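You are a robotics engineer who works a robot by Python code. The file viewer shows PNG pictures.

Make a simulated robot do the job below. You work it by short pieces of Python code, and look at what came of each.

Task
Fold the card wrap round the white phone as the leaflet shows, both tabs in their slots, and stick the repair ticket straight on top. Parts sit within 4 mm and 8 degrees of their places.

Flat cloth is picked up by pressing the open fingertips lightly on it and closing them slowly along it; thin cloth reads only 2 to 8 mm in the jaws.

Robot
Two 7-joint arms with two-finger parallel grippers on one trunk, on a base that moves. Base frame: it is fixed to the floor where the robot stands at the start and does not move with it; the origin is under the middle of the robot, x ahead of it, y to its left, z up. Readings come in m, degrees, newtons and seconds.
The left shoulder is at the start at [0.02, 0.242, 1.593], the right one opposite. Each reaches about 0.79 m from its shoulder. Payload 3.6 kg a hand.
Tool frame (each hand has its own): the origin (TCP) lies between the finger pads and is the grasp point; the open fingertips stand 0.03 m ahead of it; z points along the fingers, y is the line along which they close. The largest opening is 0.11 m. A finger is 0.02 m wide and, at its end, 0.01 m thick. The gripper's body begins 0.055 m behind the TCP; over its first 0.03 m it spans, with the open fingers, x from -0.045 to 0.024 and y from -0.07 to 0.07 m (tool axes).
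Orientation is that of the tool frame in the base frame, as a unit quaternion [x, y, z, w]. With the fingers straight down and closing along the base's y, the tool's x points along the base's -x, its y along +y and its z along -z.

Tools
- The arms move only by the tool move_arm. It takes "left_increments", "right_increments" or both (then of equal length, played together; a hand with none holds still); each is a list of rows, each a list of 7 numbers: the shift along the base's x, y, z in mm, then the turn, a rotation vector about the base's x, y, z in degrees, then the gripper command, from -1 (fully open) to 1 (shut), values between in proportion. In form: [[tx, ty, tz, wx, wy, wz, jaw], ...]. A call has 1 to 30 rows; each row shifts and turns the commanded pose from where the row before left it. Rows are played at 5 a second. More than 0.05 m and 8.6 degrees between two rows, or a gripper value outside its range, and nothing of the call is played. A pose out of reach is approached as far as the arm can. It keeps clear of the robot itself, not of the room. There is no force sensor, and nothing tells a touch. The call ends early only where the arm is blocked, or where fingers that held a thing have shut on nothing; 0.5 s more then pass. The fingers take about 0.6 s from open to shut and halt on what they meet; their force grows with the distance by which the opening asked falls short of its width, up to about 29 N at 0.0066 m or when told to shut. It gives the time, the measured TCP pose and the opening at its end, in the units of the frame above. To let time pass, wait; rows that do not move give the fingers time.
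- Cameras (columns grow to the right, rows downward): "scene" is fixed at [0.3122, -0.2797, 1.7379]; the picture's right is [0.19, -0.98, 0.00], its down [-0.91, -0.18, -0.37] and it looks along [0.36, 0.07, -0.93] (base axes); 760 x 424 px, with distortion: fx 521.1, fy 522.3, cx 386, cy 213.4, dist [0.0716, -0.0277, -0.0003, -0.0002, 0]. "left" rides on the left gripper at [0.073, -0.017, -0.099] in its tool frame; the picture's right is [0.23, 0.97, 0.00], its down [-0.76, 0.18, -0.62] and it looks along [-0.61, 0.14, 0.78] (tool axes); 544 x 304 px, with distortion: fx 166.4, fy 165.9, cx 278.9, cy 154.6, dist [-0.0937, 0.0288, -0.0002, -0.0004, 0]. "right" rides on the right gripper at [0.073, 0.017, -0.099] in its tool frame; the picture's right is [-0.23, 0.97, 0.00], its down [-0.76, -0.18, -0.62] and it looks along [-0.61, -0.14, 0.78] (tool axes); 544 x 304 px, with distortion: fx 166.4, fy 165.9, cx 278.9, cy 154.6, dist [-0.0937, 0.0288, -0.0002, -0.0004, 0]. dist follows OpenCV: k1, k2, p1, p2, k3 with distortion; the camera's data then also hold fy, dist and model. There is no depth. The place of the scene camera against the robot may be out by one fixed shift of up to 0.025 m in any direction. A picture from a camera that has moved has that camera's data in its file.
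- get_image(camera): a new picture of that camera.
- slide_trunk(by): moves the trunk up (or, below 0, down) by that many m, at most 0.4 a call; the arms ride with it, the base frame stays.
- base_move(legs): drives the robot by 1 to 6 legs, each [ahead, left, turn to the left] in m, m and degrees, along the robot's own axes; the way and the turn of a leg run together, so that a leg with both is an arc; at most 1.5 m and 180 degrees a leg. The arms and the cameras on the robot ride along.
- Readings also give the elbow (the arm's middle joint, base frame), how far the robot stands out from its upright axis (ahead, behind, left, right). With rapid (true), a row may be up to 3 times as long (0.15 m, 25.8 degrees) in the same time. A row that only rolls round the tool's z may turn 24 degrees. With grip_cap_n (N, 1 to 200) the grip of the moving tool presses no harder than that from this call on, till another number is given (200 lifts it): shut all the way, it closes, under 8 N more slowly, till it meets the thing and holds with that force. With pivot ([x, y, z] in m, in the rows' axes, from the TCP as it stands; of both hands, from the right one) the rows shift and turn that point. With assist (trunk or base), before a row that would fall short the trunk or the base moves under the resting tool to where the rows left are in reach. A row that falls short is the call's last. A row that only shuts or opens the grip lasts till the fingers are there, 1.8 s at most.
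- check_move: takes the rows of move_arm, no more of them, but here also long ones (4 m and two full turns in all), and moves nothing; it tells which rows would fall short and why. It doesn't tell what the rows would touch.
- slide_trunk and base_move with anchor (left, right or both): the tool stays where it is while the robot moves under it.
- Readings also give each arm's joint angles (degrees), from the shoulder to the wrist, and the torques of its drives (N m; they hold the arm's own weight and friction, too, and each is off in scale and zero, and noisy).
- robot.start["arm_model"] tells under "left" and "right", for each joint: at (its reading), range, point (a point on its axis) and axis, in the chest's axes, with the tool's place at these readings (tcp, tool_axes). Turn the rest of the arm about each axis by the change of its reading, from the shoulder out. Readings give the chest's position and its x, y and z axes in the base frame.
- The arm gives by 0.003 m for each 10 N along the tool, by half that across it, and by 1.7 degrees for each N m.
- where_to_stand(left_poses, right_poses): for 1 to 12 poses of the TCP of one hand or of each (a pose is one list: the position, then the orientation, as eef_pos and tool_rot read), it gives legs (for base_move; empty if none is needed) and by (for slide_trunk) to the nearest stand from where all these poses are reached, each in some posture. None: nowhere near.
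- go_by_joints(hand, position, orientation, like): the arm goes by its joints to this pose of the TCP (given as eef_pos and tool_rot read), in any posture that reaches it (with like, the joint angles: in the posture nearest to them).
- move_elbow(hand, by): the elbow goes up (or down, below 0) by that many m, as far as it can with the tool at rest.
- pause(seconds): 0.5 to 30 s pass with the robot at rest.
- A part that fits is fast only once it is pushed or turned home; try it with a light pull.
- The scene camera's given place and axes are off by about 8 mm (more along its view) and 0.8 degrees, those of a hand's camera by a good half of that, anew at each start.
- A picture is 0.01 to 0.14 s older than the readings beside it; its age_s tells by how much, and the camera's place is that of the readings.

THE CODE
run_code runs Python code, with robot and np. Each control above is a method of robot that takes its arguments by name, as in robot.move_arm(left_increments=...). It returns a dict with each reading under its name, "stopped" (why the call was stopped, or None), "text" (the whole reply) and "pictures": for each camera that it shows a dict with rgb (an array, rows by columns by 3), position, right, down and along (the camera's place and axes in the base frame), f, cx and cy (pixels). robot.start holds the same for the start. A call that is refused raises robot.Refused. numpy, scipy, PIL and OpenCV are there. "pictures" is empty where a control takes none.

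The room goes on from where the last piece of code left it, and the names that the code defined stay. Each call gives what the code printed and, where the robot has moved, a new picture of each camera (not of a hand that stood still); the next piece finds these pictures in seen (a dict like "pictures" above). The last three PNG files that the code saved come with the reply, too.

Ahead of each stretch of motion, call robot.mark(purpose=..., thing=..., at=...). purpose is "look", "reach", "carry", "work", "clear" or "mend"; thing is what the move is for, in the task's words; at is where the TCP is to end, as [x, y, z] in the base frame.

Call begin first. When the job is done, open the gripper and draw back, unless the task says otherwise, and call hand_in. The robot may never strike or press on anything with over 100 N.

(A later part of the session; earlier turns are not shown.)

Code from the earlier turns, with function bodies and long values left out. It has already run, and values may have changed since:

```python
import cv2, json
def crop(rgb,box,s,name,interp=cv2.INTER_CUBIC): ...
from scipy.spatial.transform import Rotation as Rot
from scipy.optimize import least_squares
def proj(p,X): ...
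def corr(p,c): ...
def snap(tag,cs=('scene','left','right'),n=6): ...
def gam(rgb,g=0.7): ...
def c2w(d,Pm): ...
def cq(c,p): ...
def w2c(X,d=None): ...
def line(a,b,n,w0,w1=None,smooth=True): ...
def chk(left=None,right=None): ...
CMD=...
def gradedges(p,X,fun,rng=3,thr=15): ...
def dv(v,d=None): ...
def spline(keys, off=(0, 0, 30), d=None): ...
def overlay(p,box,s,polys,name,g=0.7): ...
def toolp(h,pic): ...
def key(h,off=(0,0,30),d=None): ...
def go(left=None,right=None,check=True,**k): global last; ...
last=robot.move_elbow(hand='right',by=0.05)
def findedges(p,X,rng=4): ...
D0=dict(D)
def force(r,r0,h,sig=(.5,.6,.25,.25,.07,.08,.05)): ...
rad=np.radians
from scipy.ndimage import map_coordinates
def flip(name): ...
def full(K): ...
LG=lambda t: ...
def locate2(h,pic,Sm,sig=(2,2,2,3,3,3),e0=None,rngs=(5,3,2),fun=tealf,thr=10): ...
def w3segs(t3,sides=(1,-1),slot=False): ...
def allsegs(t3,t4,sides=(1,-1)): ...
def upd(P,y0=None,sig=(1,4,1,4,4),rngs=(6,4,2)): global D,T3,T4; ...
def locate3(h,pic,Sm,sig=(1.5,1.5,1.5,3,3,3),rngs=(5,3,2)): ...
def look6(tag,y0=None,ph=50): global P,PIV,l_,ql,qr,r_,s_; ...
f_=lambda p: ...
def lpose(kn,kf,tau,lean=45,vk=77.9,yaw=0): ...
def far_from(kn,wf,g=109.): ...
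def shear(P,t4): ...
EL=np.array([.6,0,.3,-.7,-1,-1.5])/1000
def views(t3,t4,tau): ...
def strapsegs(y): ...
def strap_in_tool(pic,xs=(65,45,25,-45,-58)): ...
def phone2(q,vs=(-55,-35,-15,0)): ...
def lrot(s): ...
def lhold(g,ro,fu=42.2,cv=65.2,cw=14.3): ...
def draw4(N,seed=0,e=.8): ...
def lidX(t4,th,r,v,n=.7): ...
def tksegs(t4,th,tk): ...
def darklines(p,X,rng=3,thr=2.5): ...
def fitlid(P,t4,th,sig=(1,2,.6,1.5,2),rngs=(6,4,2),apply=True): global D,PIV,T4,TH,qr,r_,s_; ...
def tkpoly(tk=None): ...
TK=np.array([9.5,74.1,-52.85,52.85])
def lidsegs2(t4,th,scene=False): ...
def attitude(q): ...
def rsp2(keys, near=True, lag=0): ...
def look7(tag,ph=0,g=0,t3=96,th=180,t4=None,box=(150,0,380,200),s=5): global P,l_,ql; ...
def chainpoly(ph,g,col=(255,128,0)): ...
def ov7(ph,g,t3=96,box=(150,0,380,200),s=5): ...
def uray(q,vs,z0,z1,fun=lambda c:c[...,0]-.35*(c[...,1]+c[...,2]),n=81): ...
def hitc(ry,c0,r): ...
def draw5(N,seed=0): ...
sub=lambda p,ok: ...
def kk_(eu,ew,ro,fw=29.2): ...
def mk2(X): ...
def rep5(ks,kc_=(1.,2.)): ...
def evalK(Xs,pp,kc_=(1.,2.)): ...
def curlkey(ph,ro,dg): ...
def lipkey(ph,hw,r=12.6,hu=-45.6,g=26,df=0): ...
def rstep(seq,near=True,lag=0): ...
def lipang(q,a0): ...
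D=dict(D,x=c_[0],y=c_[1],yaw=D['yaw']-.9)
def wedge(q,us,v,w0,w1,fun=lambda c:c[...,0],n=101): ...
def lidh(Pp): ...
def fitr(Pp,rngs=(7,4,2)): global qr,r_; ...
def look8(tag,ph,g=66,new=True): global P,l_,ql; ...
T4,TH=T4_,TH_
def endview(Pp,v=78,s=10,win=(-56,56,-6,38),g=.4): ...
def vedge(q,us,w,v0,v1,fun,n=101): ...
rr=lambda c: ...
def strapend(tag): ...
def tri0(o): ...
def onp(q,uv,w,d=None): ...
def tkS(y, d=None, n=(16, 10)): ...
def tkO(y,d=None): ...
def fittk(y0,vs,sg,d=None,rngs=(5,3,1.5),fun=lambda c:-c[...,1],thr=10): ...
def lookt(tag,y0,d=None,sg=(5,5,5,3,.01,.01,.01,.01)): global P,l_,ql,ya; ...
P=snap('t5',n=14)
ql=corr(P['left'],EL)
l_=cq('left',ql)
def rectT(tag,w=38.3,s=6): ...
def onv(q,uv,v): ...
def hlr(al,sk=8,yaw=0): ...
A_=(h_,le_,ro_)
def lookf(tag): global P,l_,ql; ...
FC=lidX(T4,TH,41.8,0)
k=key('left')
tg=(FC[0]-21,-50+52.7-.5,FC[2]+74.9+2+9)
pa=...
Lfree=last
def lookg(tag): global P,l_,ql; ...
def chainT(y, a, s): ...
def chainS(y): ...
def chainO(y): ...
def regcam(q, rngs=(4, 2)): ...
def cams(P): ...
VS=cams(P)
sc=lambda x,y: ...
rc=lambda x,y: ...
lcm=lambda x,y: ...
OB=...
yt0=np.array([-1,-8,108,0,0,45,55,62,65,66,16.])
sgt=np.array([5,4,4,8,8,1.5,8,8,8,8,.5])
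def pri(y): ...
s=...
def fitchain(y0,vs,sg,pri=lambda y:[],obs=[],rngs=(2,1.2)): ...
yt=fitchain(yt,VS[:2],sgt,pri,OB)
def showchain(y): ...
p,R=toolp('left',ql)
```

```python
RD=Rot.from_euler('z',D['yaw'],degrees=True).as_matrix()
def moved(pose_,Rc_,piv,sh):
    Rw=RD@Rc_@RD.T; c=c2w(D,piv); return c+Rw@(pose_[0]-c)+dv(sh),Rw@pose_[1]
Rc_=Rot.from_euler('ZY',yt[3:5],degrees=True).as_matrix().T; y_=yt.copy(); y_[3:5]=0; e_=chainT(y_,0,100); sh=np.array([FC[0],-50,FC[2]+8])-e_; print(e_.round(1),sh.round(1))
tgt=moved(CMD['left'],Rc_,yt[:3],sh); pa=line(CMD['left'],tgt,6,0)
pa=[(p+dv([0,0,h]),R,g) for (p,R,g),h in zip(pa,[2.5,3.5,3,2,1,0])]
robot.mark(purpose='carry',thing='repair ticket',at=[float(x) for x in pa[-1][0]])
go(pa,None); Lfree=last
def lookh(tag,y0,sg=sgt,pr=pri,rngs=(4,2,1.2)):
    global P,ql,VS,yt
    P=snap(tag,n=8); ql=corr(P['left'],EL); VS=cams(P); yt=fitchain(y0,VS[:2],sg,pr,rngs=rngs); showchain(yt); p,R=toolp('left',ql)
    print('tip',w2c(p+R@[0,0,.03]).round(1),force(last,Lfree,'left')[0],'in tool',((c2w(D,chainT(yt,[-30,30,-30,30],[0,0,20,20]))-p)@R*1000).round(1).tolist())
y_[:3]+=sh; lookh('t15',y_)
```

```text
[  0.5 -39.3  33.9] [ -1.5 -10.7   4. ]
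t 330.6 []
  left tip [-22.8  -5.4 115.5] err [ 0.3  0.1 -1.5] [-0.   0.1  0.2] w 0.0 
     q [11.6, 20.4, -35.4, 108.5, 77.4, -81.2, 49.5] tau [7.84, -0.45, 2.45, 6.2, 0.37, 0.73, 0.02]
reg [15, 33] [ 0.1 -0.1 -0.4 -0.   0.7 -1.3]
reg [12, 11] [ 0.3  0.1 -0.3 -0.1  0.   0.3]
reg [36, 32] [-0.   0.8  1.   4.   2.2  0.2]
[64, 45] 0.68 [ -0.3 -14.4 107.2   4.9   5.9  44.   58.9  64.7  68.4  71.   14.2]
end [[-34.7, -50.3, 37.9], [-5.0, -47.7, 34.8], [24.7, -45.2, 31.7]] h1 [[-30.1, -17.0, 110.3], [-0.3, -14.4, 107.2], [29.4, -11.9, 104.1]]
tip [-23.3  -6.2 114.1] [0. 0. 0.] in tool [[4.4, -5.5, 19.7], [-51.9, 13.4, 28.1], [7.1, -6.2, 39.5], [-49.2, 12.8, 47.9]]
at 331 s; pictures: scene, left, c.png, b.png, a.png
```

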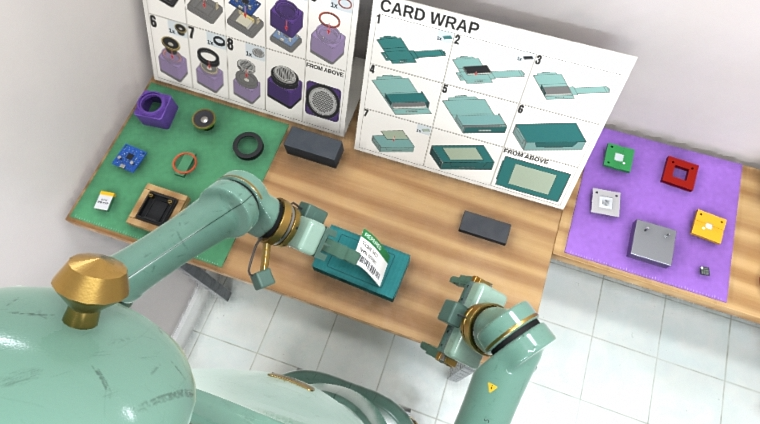

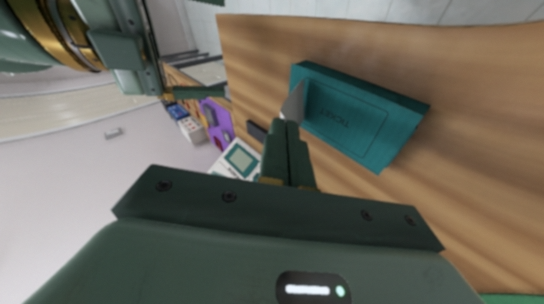

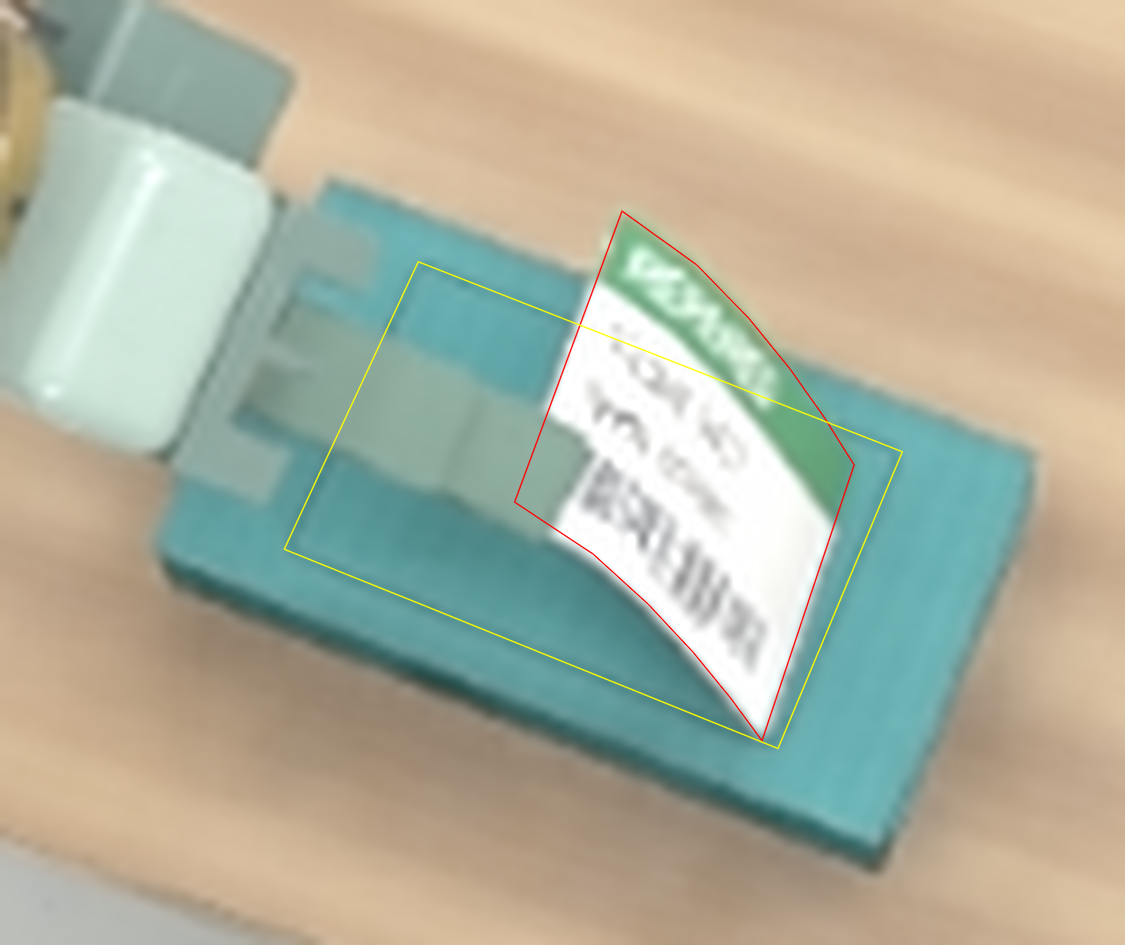

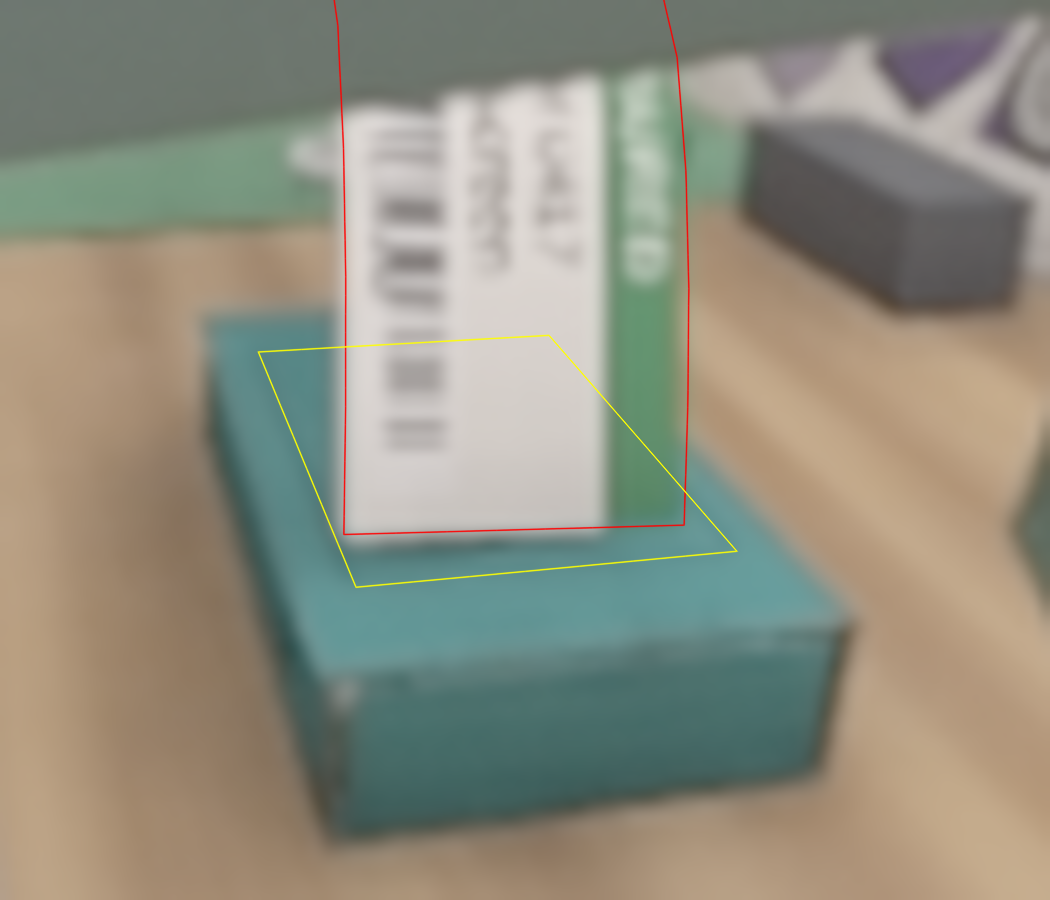

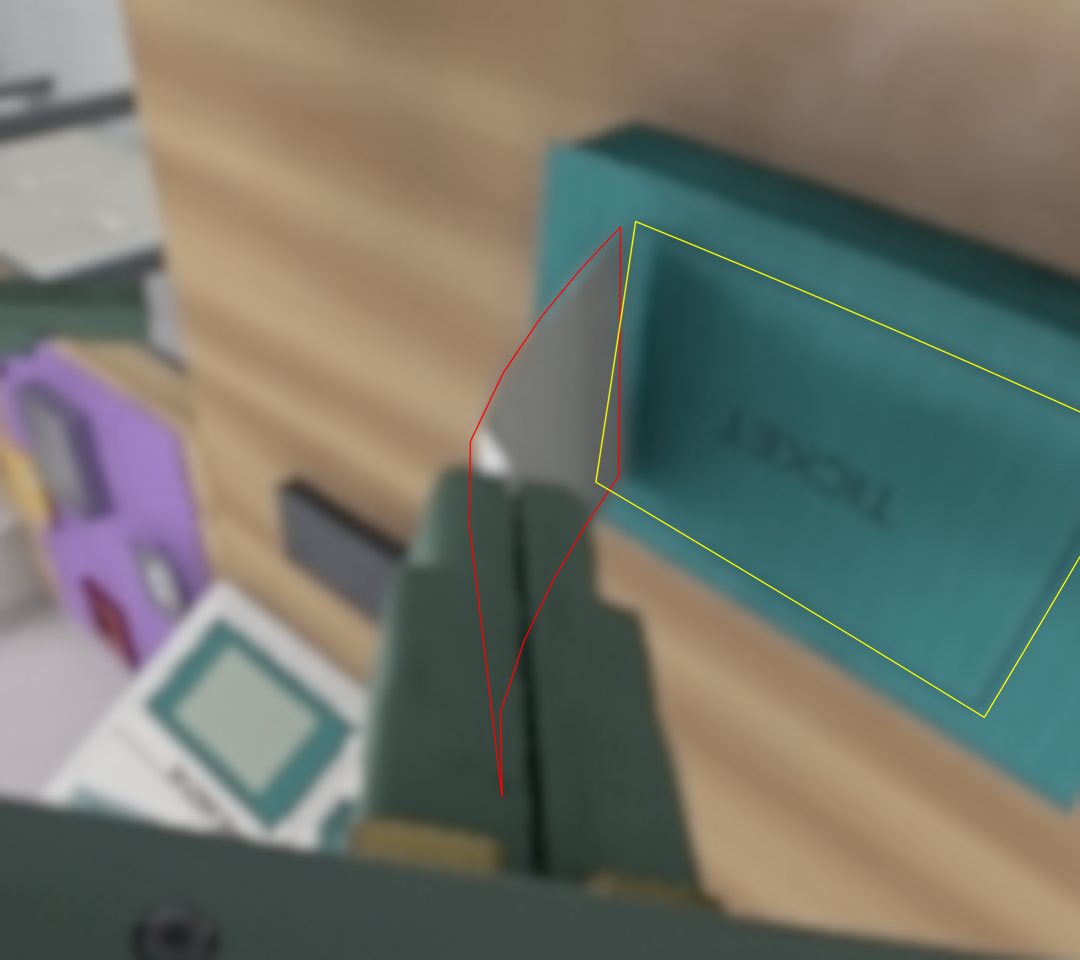

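```python
from scipy.optimize import minimize
def shape(h,t1=45,k=.24*57.3):
    f=lambda t:k/2*(np.diff(np.r_[rad(t1),t])**2).sum()-(np.array([3.5,2.5,1.5,.5])*np.sin(t)).sum()
    s=minimize(f,np.full(4,np.arcsin(min(h,79)/80)),constraints=[dict(type='ineq',fun=lambda t:h/20-np.cumsum(np.sin(t)))]); return np.degrees(s.x),20*np.cos(s.x).sum()
for h in(73,68,62,55,48,40,30,20,10,4): print(h,shape(h)[0].round(0),round(shape(h)[1],1))
H1=(-22.3,0,44); k=key('left',H1); k[4]%=360; print(np.round(k,1)); LW=FC[2]+.3
ks=[k,(1,k[1]+2,k[2]-4,k[3]+1.5,k[4],k[5],k[6],0)]
for n,h,f_,du in((2,74,.2,2),(3,70,.5,1.3),(5,61,.95,.3),(7,53,1,0)):
    ks.append((n,FC[0]+du,-52.5+shape(h)[1],LW+h+1.5,*(np.array(k[4:7])*(1-f_)+np.array(A_)*f_),0))
print(np.round(ks,1)); pa=spline(ks,H1)
robot.mark(purpose='carry',thing='repair ticket',at=[float(x) for x in pa[-1][0]])
go(pa,None)
lookh('t16',np.r_[FC[0],-52.5+shape(53)[1],LW+53,0,0,45,shape(53)[0],14.5],np.array([5,4,4,8,4,3,8,8,8,8,.5]),lambda y:[])
```

```text
73 [59. 66. 69. 70.] 32.2
68 [55. 59. 60. 59.] 42.1
62 [52. 53. 51. 48.] 50.5
55 [48. 46. 42. 38.] 57.8
48 [45. 40. 34. 29.] 63.4
40 [42. 34. 26. 19.] 68.3
30 [38. 27. 16.  8.] 72.5
20 [33. 19.  7. -0.] 75.4
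10 [23.  6.  0.  0.] 78.3
4 [12.  0.  0. -0.] 79.6
[  0.    0.4 -16.3 112.4 177.6  13.1  45.    0. ]
[[  0.    0.4 -16.3 112.4 177.6  13.1  45.    0. ]
 [  1.    2.4 -20.3 113.9 177.6  13.1  45.    0. ]
 [  2.    1.  -20.5 105.7 179.2  11.6  45.    0. ]
 [  3.    0.3 -13.9 101.7 181.6   9.4  45.1   0. ]
 [  5.   -0.7  -0.8  92.7 185.3   6.   45.3   0. ]
 [  7.   -1.    7.1  84.7 185.7   5.6  45.3   0. ]]
t 332.4 []
  left tip [-23.6  15.8  90.9] err [ 1.3  1.2 -1.5] [-0.1 -0.3  0.1] w 0.0 
     q [9.0, 21.6, -33.3, 106.1, 77.3, -78.7, 54.3] tau [7.3, 0.47, 2.54, 6.05, 0.47, 0.71, 0.01]
reg [16, 20] [-0.2  0.   0.5  0.   0.4 -2.2]
reg [8, 3] [ 0.6  0.5 -1.3 -0.7 -1.4  2.8]
reg [21, 24] [ 0.2  1.2  1.1  4.3  3.1 -1.4]
[65, 68] 1.13 [-0.3  8.4 76.2  1.1  0.4 41.9 54.2 37.2 40.9 10.3 14.6]
end [[-29.4, -54.6, 31.5], [0.6, -54.0, 31.3], [30.6, -53.5, 31.1]] h1 [[-30.3, 7.8, 76.4], [-0.3, 8.4, 76.2], [29.7, 9.0, 76.0]]
tip [-24.5  14.9  88.9] [-0.7  0.6  0.5] in tool [[5.1, 4.8, 23.1], [-54.4, 6.2, 31.0], [7.7, 3.7, 42.9], [-51.8, 5.1, 50.8]]
at 332 s; pictures: scene, left, c.png, b.png, a.png
```

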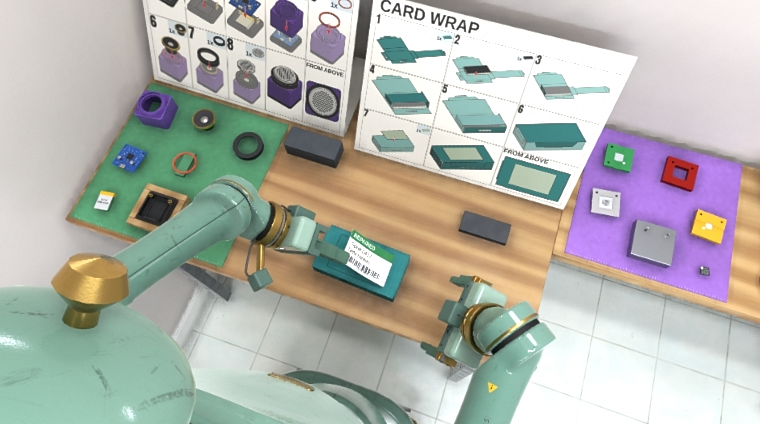

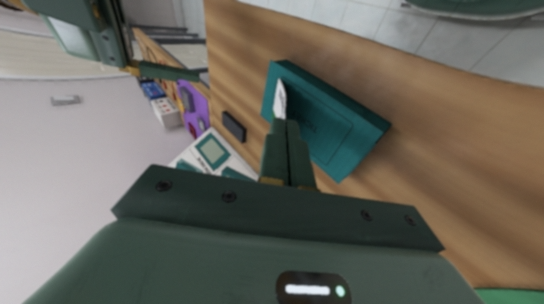

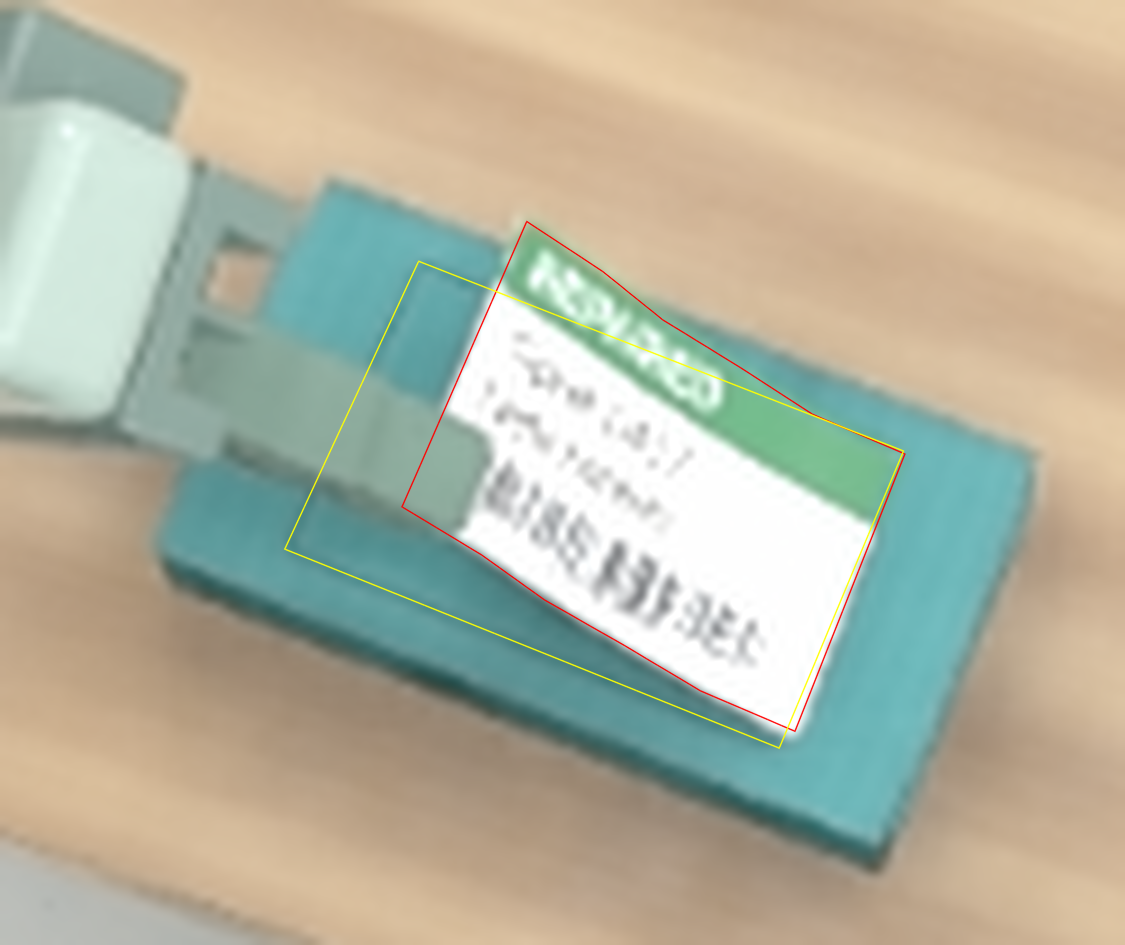

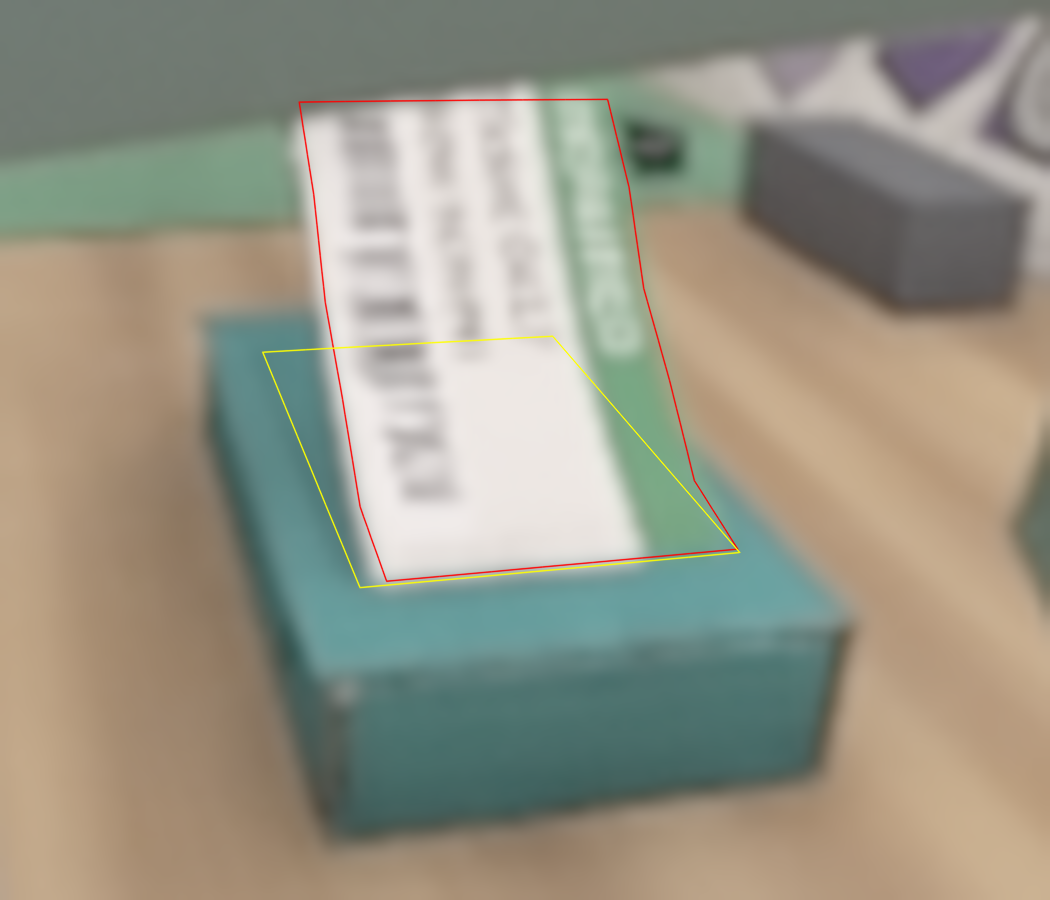

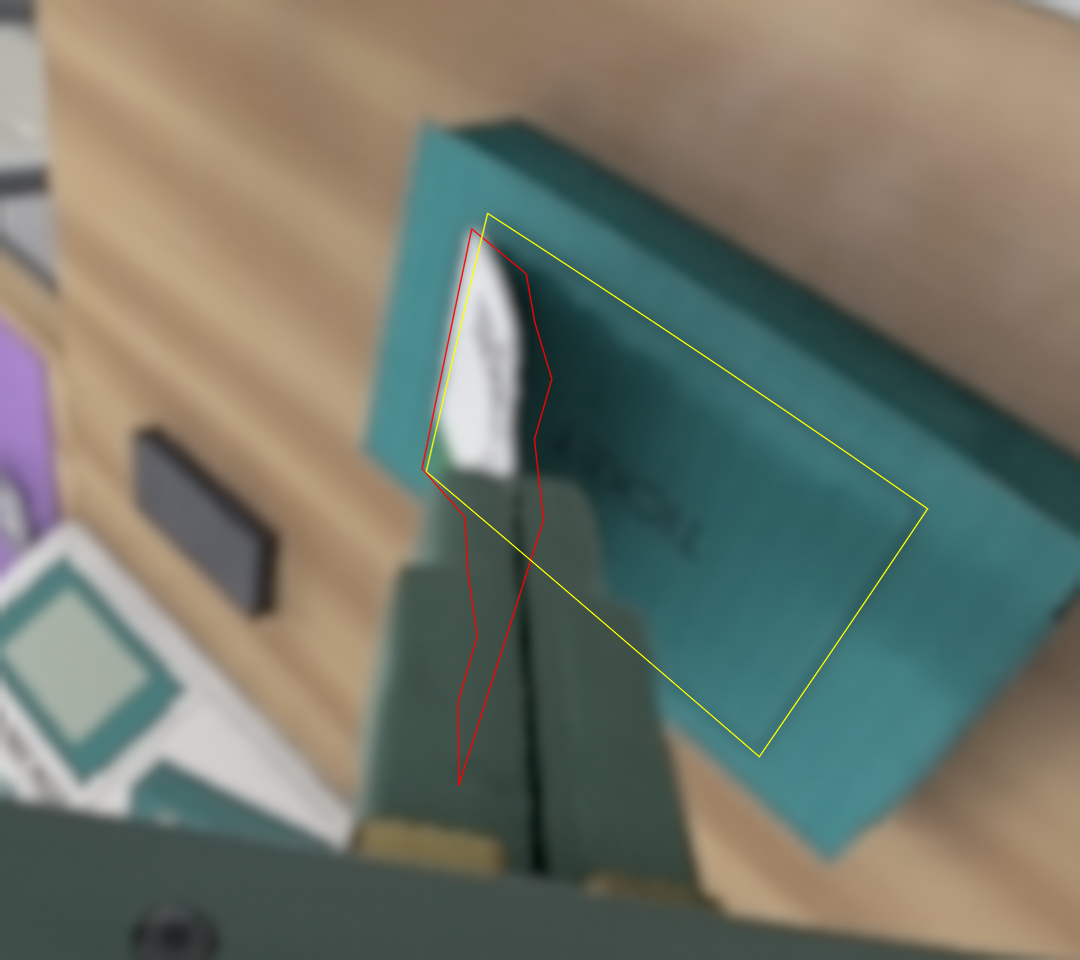

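```python
def prl(y): return np.r_[(chainT(y,0,100)[2]-LW)/.2,np.diff(y[5:10],2)/4]
def lookl(tag,h,new=True,ve=-50):
    global P,ql,VS,yt
    if new: P=snap(tag,n=10)
    ql=corr(P['left'],EL); VS=cams(P); y0=np.r_[FC[0],ve+shape(h)[1],LW+h,0,0,45,shape(h)[0],14.6]
    yt=fitchain(y0,VS[:1],np.array([5,4,2,8,.05,3,5,5,5,5,.5]),prl,rngs=(3,2,1.2)); showchain(yt); p,R=toolp('left',ql)
    print('H1',w2c(p+R@np.array(H1)/1000).round(1),'cmd',np.round(key('left',H1)[1:4],1),force(last,Lfree,'left')[0],'in tool',((c2w(D,chainT(yt,[-30,30,-30,30],[0,0,20,20]))-p)@R*1000).round(1).tolist())
lookl('t16',50,False,-54)
# same edge model on the ticket as it lay on its block, for the bias
q=cq('scene',LG('c11')['P']['scene']); us=np.arange(140,214,.25); uv=proj(q,c2w(D0,np.array([[[u,v,37.3] for v in range(92,112)] for u in us])))
col=np.stack([map_coordinates(q['rgb'][...,c].astype(float),[uv[...,1],uv[...,0]],order=3).mean(1) for c in range(3)],1); g0=np.gradient(col[:,0]); g1=np.gradient(col[:,1])
print(us[g1.argmax()],us[g0.argmin()],us[240+g1[240:].argmin()])
```

```text
reg [16, 20] [-0.2  0.   0.5  0.   0.4 -2.2]
reg [8, 3] [ 0.6  0.5 -1.3 -0.7 -1.4  2.8]
reg [21, 24] [ 0.2  1.2  1.1  4.3  3.1 -1.4]
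[64] 0.55 [-0.4  8.2 79.8  0.5  0.  45.3 46.6 43.3 36.3 28.5 13.8]
end [[-29.9, -54.1, 30.2], [0.1, -53.8, 30.2], [30.1, -53.6, 30.2]] h1 [[-30.4, 7.9, 79.9], [-0.4, 8.2, 79.8], [29.6, 8.4, 79.8]]
H1 [-0.5  7.3 81.4] cmd [-1.   7.1 84.7] [-0.7  0.6  0.5] in tool [[4.7, 1.3, 20.6], [-54.7, 1.9, 28.7], [7.4, 1.4, 40.4], [-52.0, 2.0, 48.5]]
146.0 191.75 207.5
at 332 s; pictures: c.png, b.png, a.png
```

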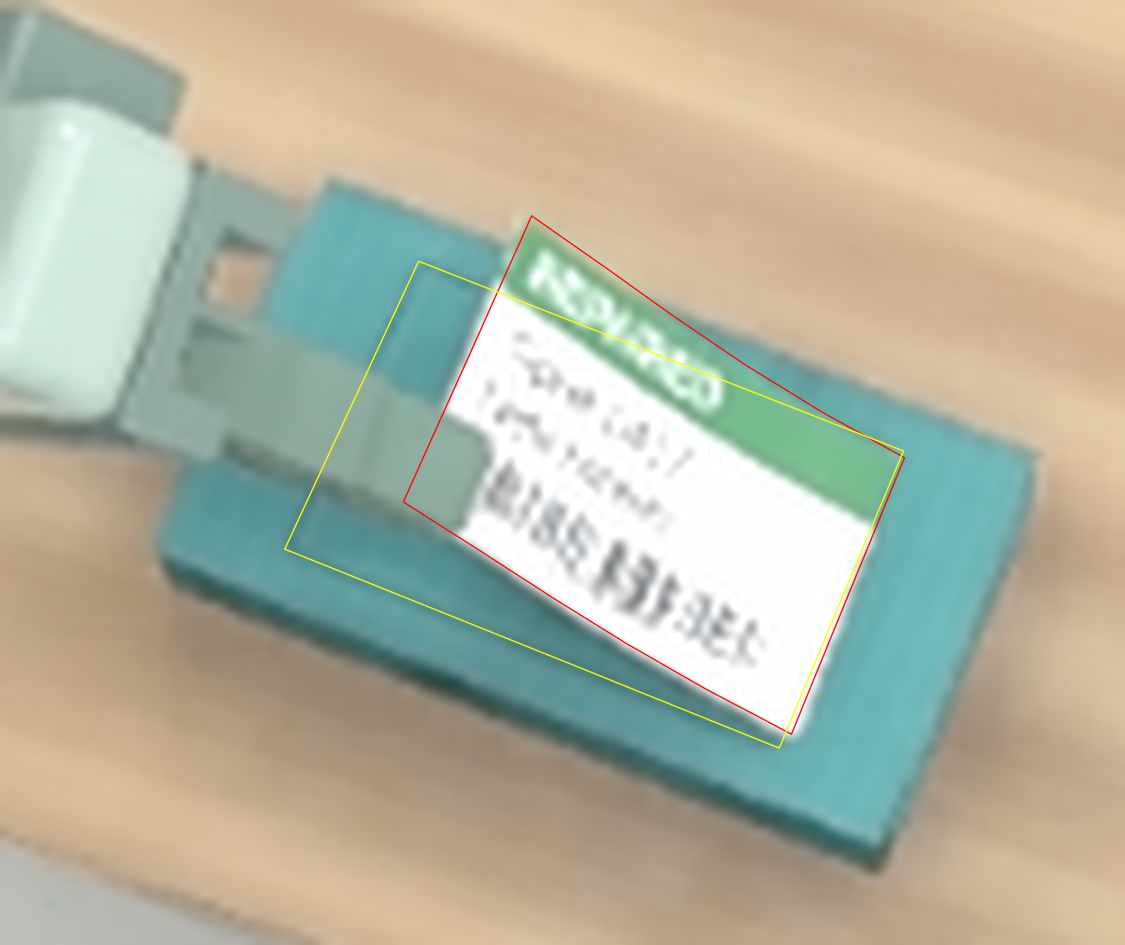

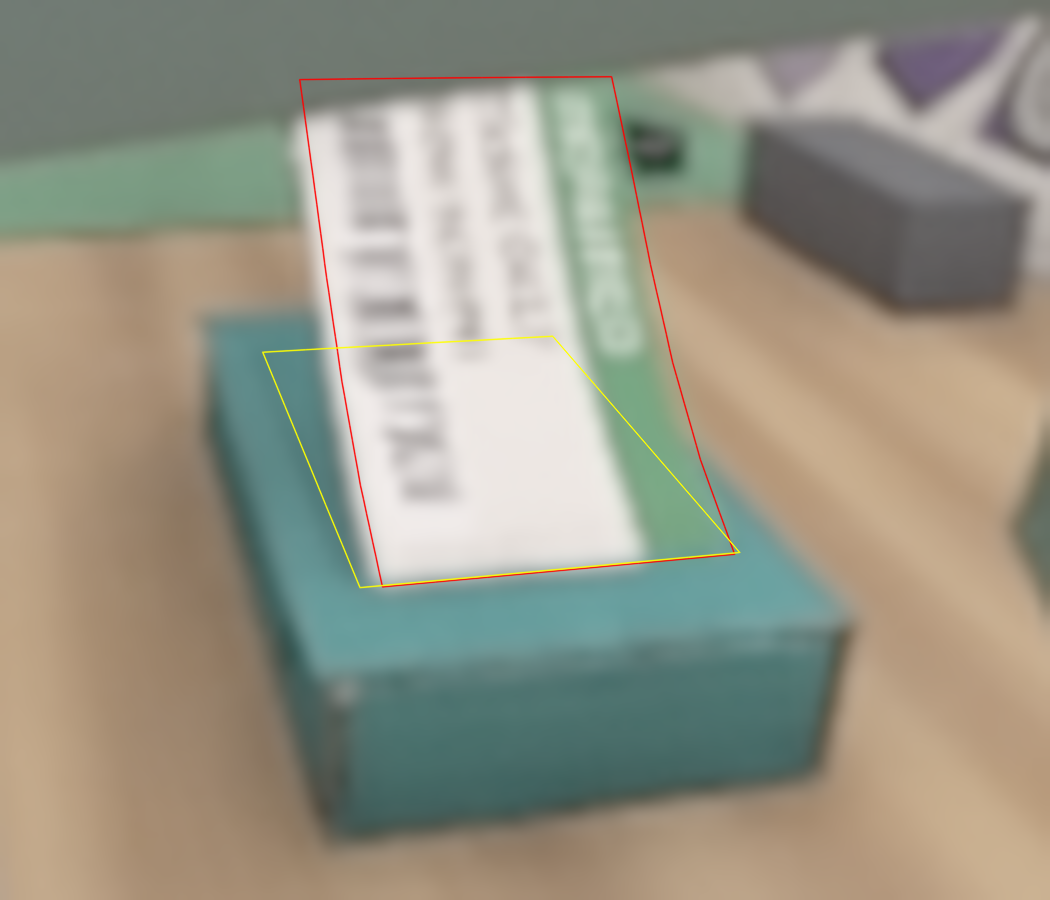

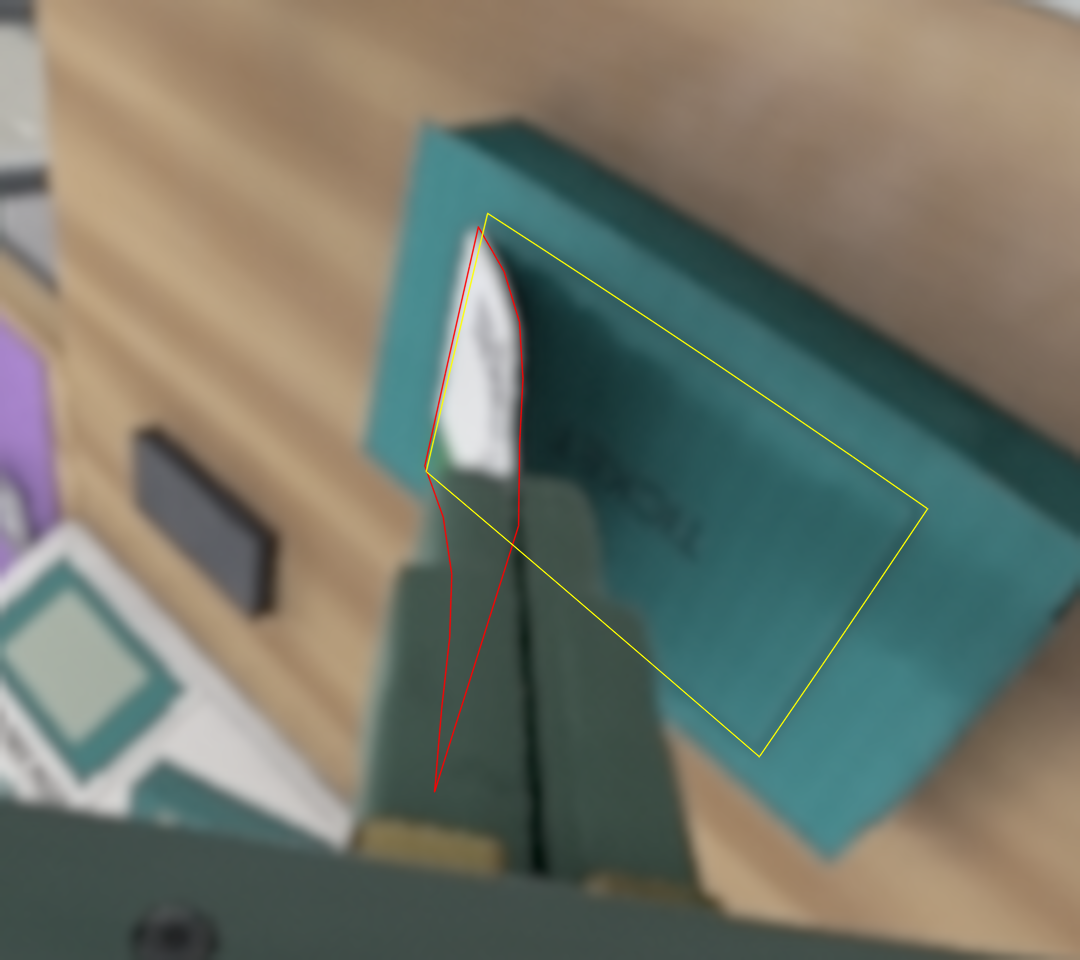

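```python
k=key('left',H1); k[4]%=360
pa=spline([k,(2,k[1]-.8,k[2]+4.6,k[3]-.8,*A_,0),(5,k[1]-.9,-50+shape(38)[1]-.7,LW+38+4.1,*A_,0)],H1)
robot.mark(purpose='carry',thing='repair ticket',at=[float(x) for x in pa[-1][0]])
go(pa,None); lookl('t17',38)
```

```text
t 333.9 []
  left tip [-25.5  26.9  78.4] err [ 0.2  0.7 -1.6] [-0.1 -0.3  0.1] w 0.0 
     q [8.0, 22.6, -32.5, 104.5, 78.1, -77.0, 50.9] tau [6.85, 1.39, 2.64, 6.54, 0.4, 0.68, 0.0]
reg [23, 21] [-0.2 -0.  -0.1  0.1  0.3 -1.4]
reg [9, 5] [ 0.7  0.9 -1.9 -1.1 -3.3  5.1]
reg [17, 21] [ 2.2 -0.3  5.7  3.4  0.9 -1.3]
[65] 0.57 [-1.9 18.1 67.   1.3  0.  44.7 42.6 34.8 22.9 11.5 14. ]
end [[-30.4, -51.7, 30.2], [-0.4, -51.0, 30.2], [29.6, -50.3, 30.2]] h1 [[-31.9, 17.5, 67.0], [-1.9, 18.1, 67.0], [28.1, 18.8, 66.9]]
H1 [-1.3 18.1 70.5] cmd [-1.9 18.6 72.3] [-1.3  1.8  1.5] in tool [[5.9, 2.1, 22.8], [-53.6, 3.2, 30.3], [8.4, 2.0, 42.6], [-51.1, 3.1, 50.2]]
at 334 s; pictures: scene, left, c.png, b.png, a.png
```

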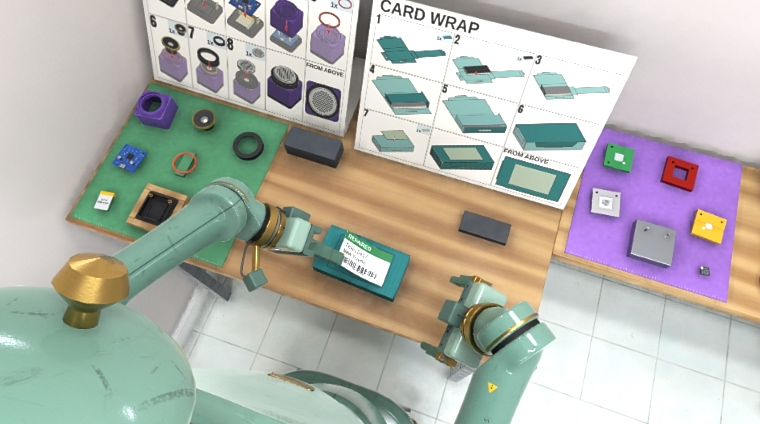

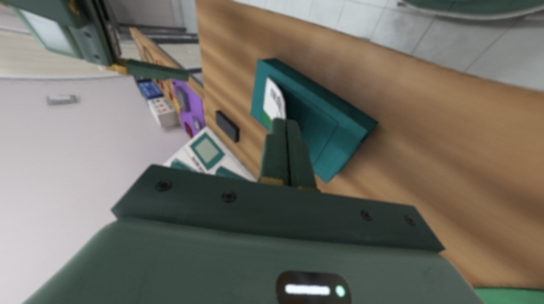

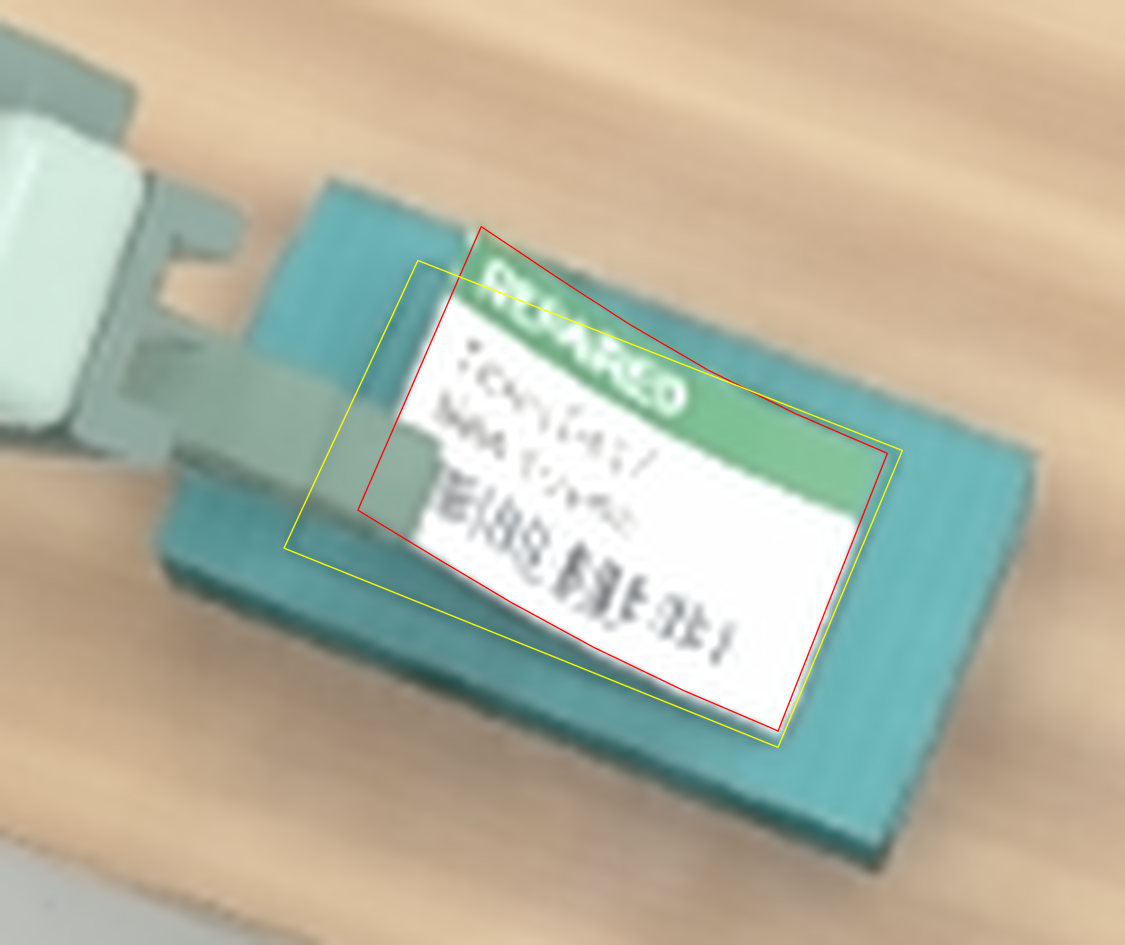

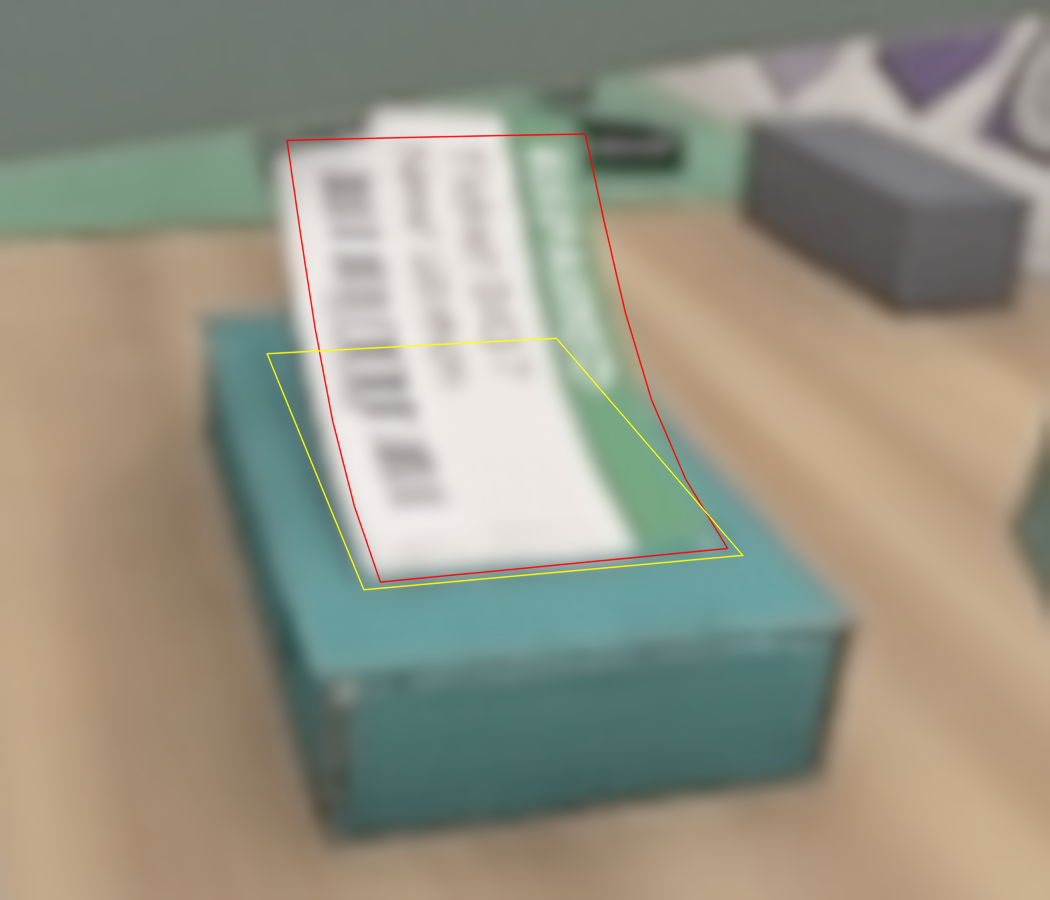

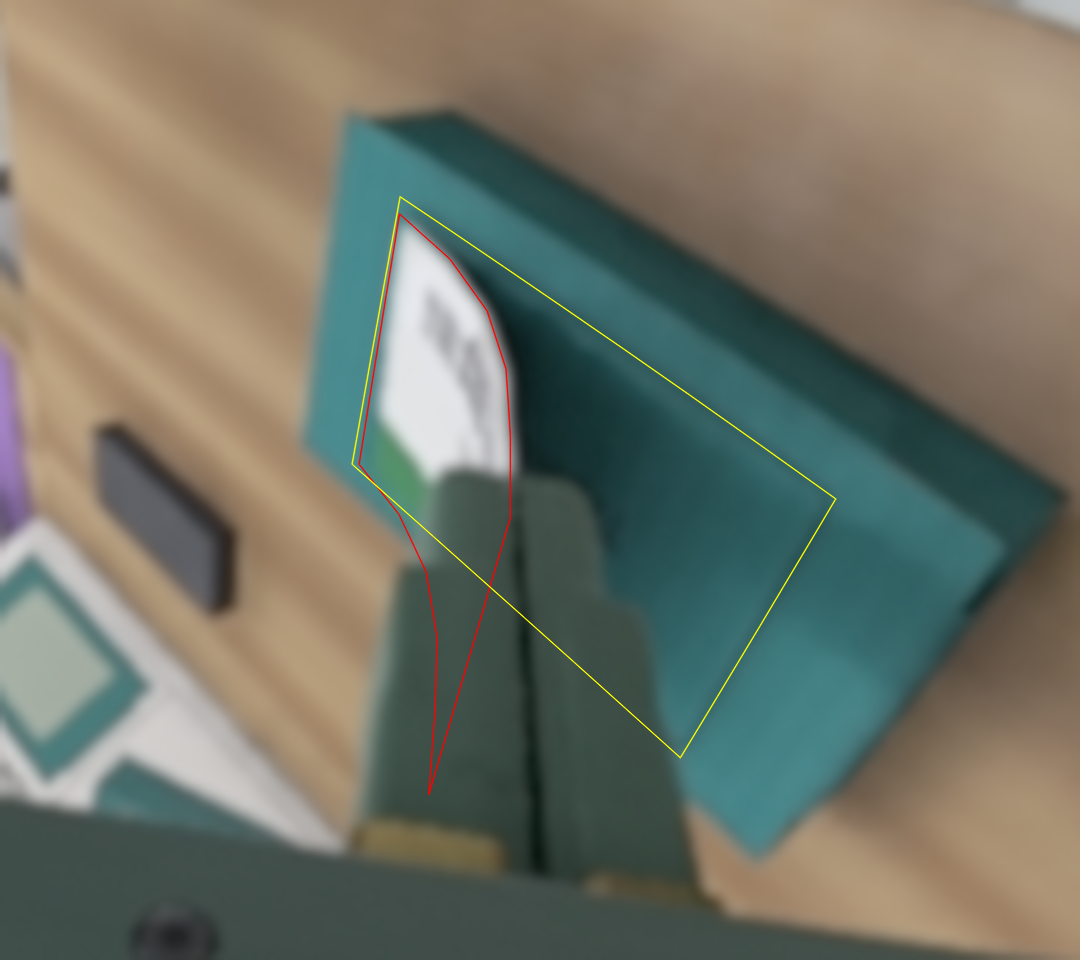

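```python
k=key('left',H1); k[4]%=360
pa=spline([k]+[(n,-1.5,-50.6+shape(h)[1],LW+h+4,*A_,0) for n,h in((2,32),(4,23),(6,14),(9,7))],H1)
kr=key('right'); pr_=spline([kr,(9,-16,-102,56,-90,15,4,24)])
robot.mark(purpose='carry',thing='repair ticket',at=[float(x) for x in pa[-1][0]])
go(pa,pr_); Rfree=last; lookl('t18',7)
```

```text
t 336.2 []
  left tip [-24.8  36.4  47. ] err [ 0.6  0.4 -1.9] [-0.1 -0.3  0.1] w 0.0 
     q [6.6, 21.3, -31.0, 98.4, 78.6, -74.0, 42.9] tau [6.87, 0.85, 2.16, 6.75, 0.49, 0.61, 0.09]
  right tip [ -20.6 -104.9   58. ] err [-4.4 -2.7  2. ] [-0.3  0.3  0.2] w 0.0236 
     q [1.0, -3.7, -13.4, 109.0, 145.8, 124.0, 65.7] tau [6.29, -2.49, -0.13, 5.93, 0.19, 0.05, -0.09]
reg [32, 22] [-0.2  0.2  0.5  1.   0.7 -0.4]
reg [1, 0] [-0.7  0.4 -0.1  0.7  1.  -0.1]
reg [20, 1] [-2.9 -2.4  1.2 -1.   1.5  1.8]
[66] 0.57 [-2.5 27.1 36.8  2.   0.  44.3 21.1  4.5 -2.2 -3.9 14. ]
end [[-29.7, -52.4, 30.2], [0.2, -51.4, 30.2], [30.2, -50.3, 30.2]] h1 [[-32.5, 26.1, 36.8], [-2.5, 27.1, 36.8], [27.4, 28.2, 36.8]]
H1 [-1.2 26.8 38.9] cmd [-1.5 28.4 41.2] [-1.9  1.2  1.5] in tool [[6.7, 1.0, 21.7], [-52.9, 2.8, 28.6], [9.0, 0.8, 41.5], [-50.6, 2.5, 48.5]]
at 336 s; pictures: scene, right, left, c.png, b.png, a.png
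```

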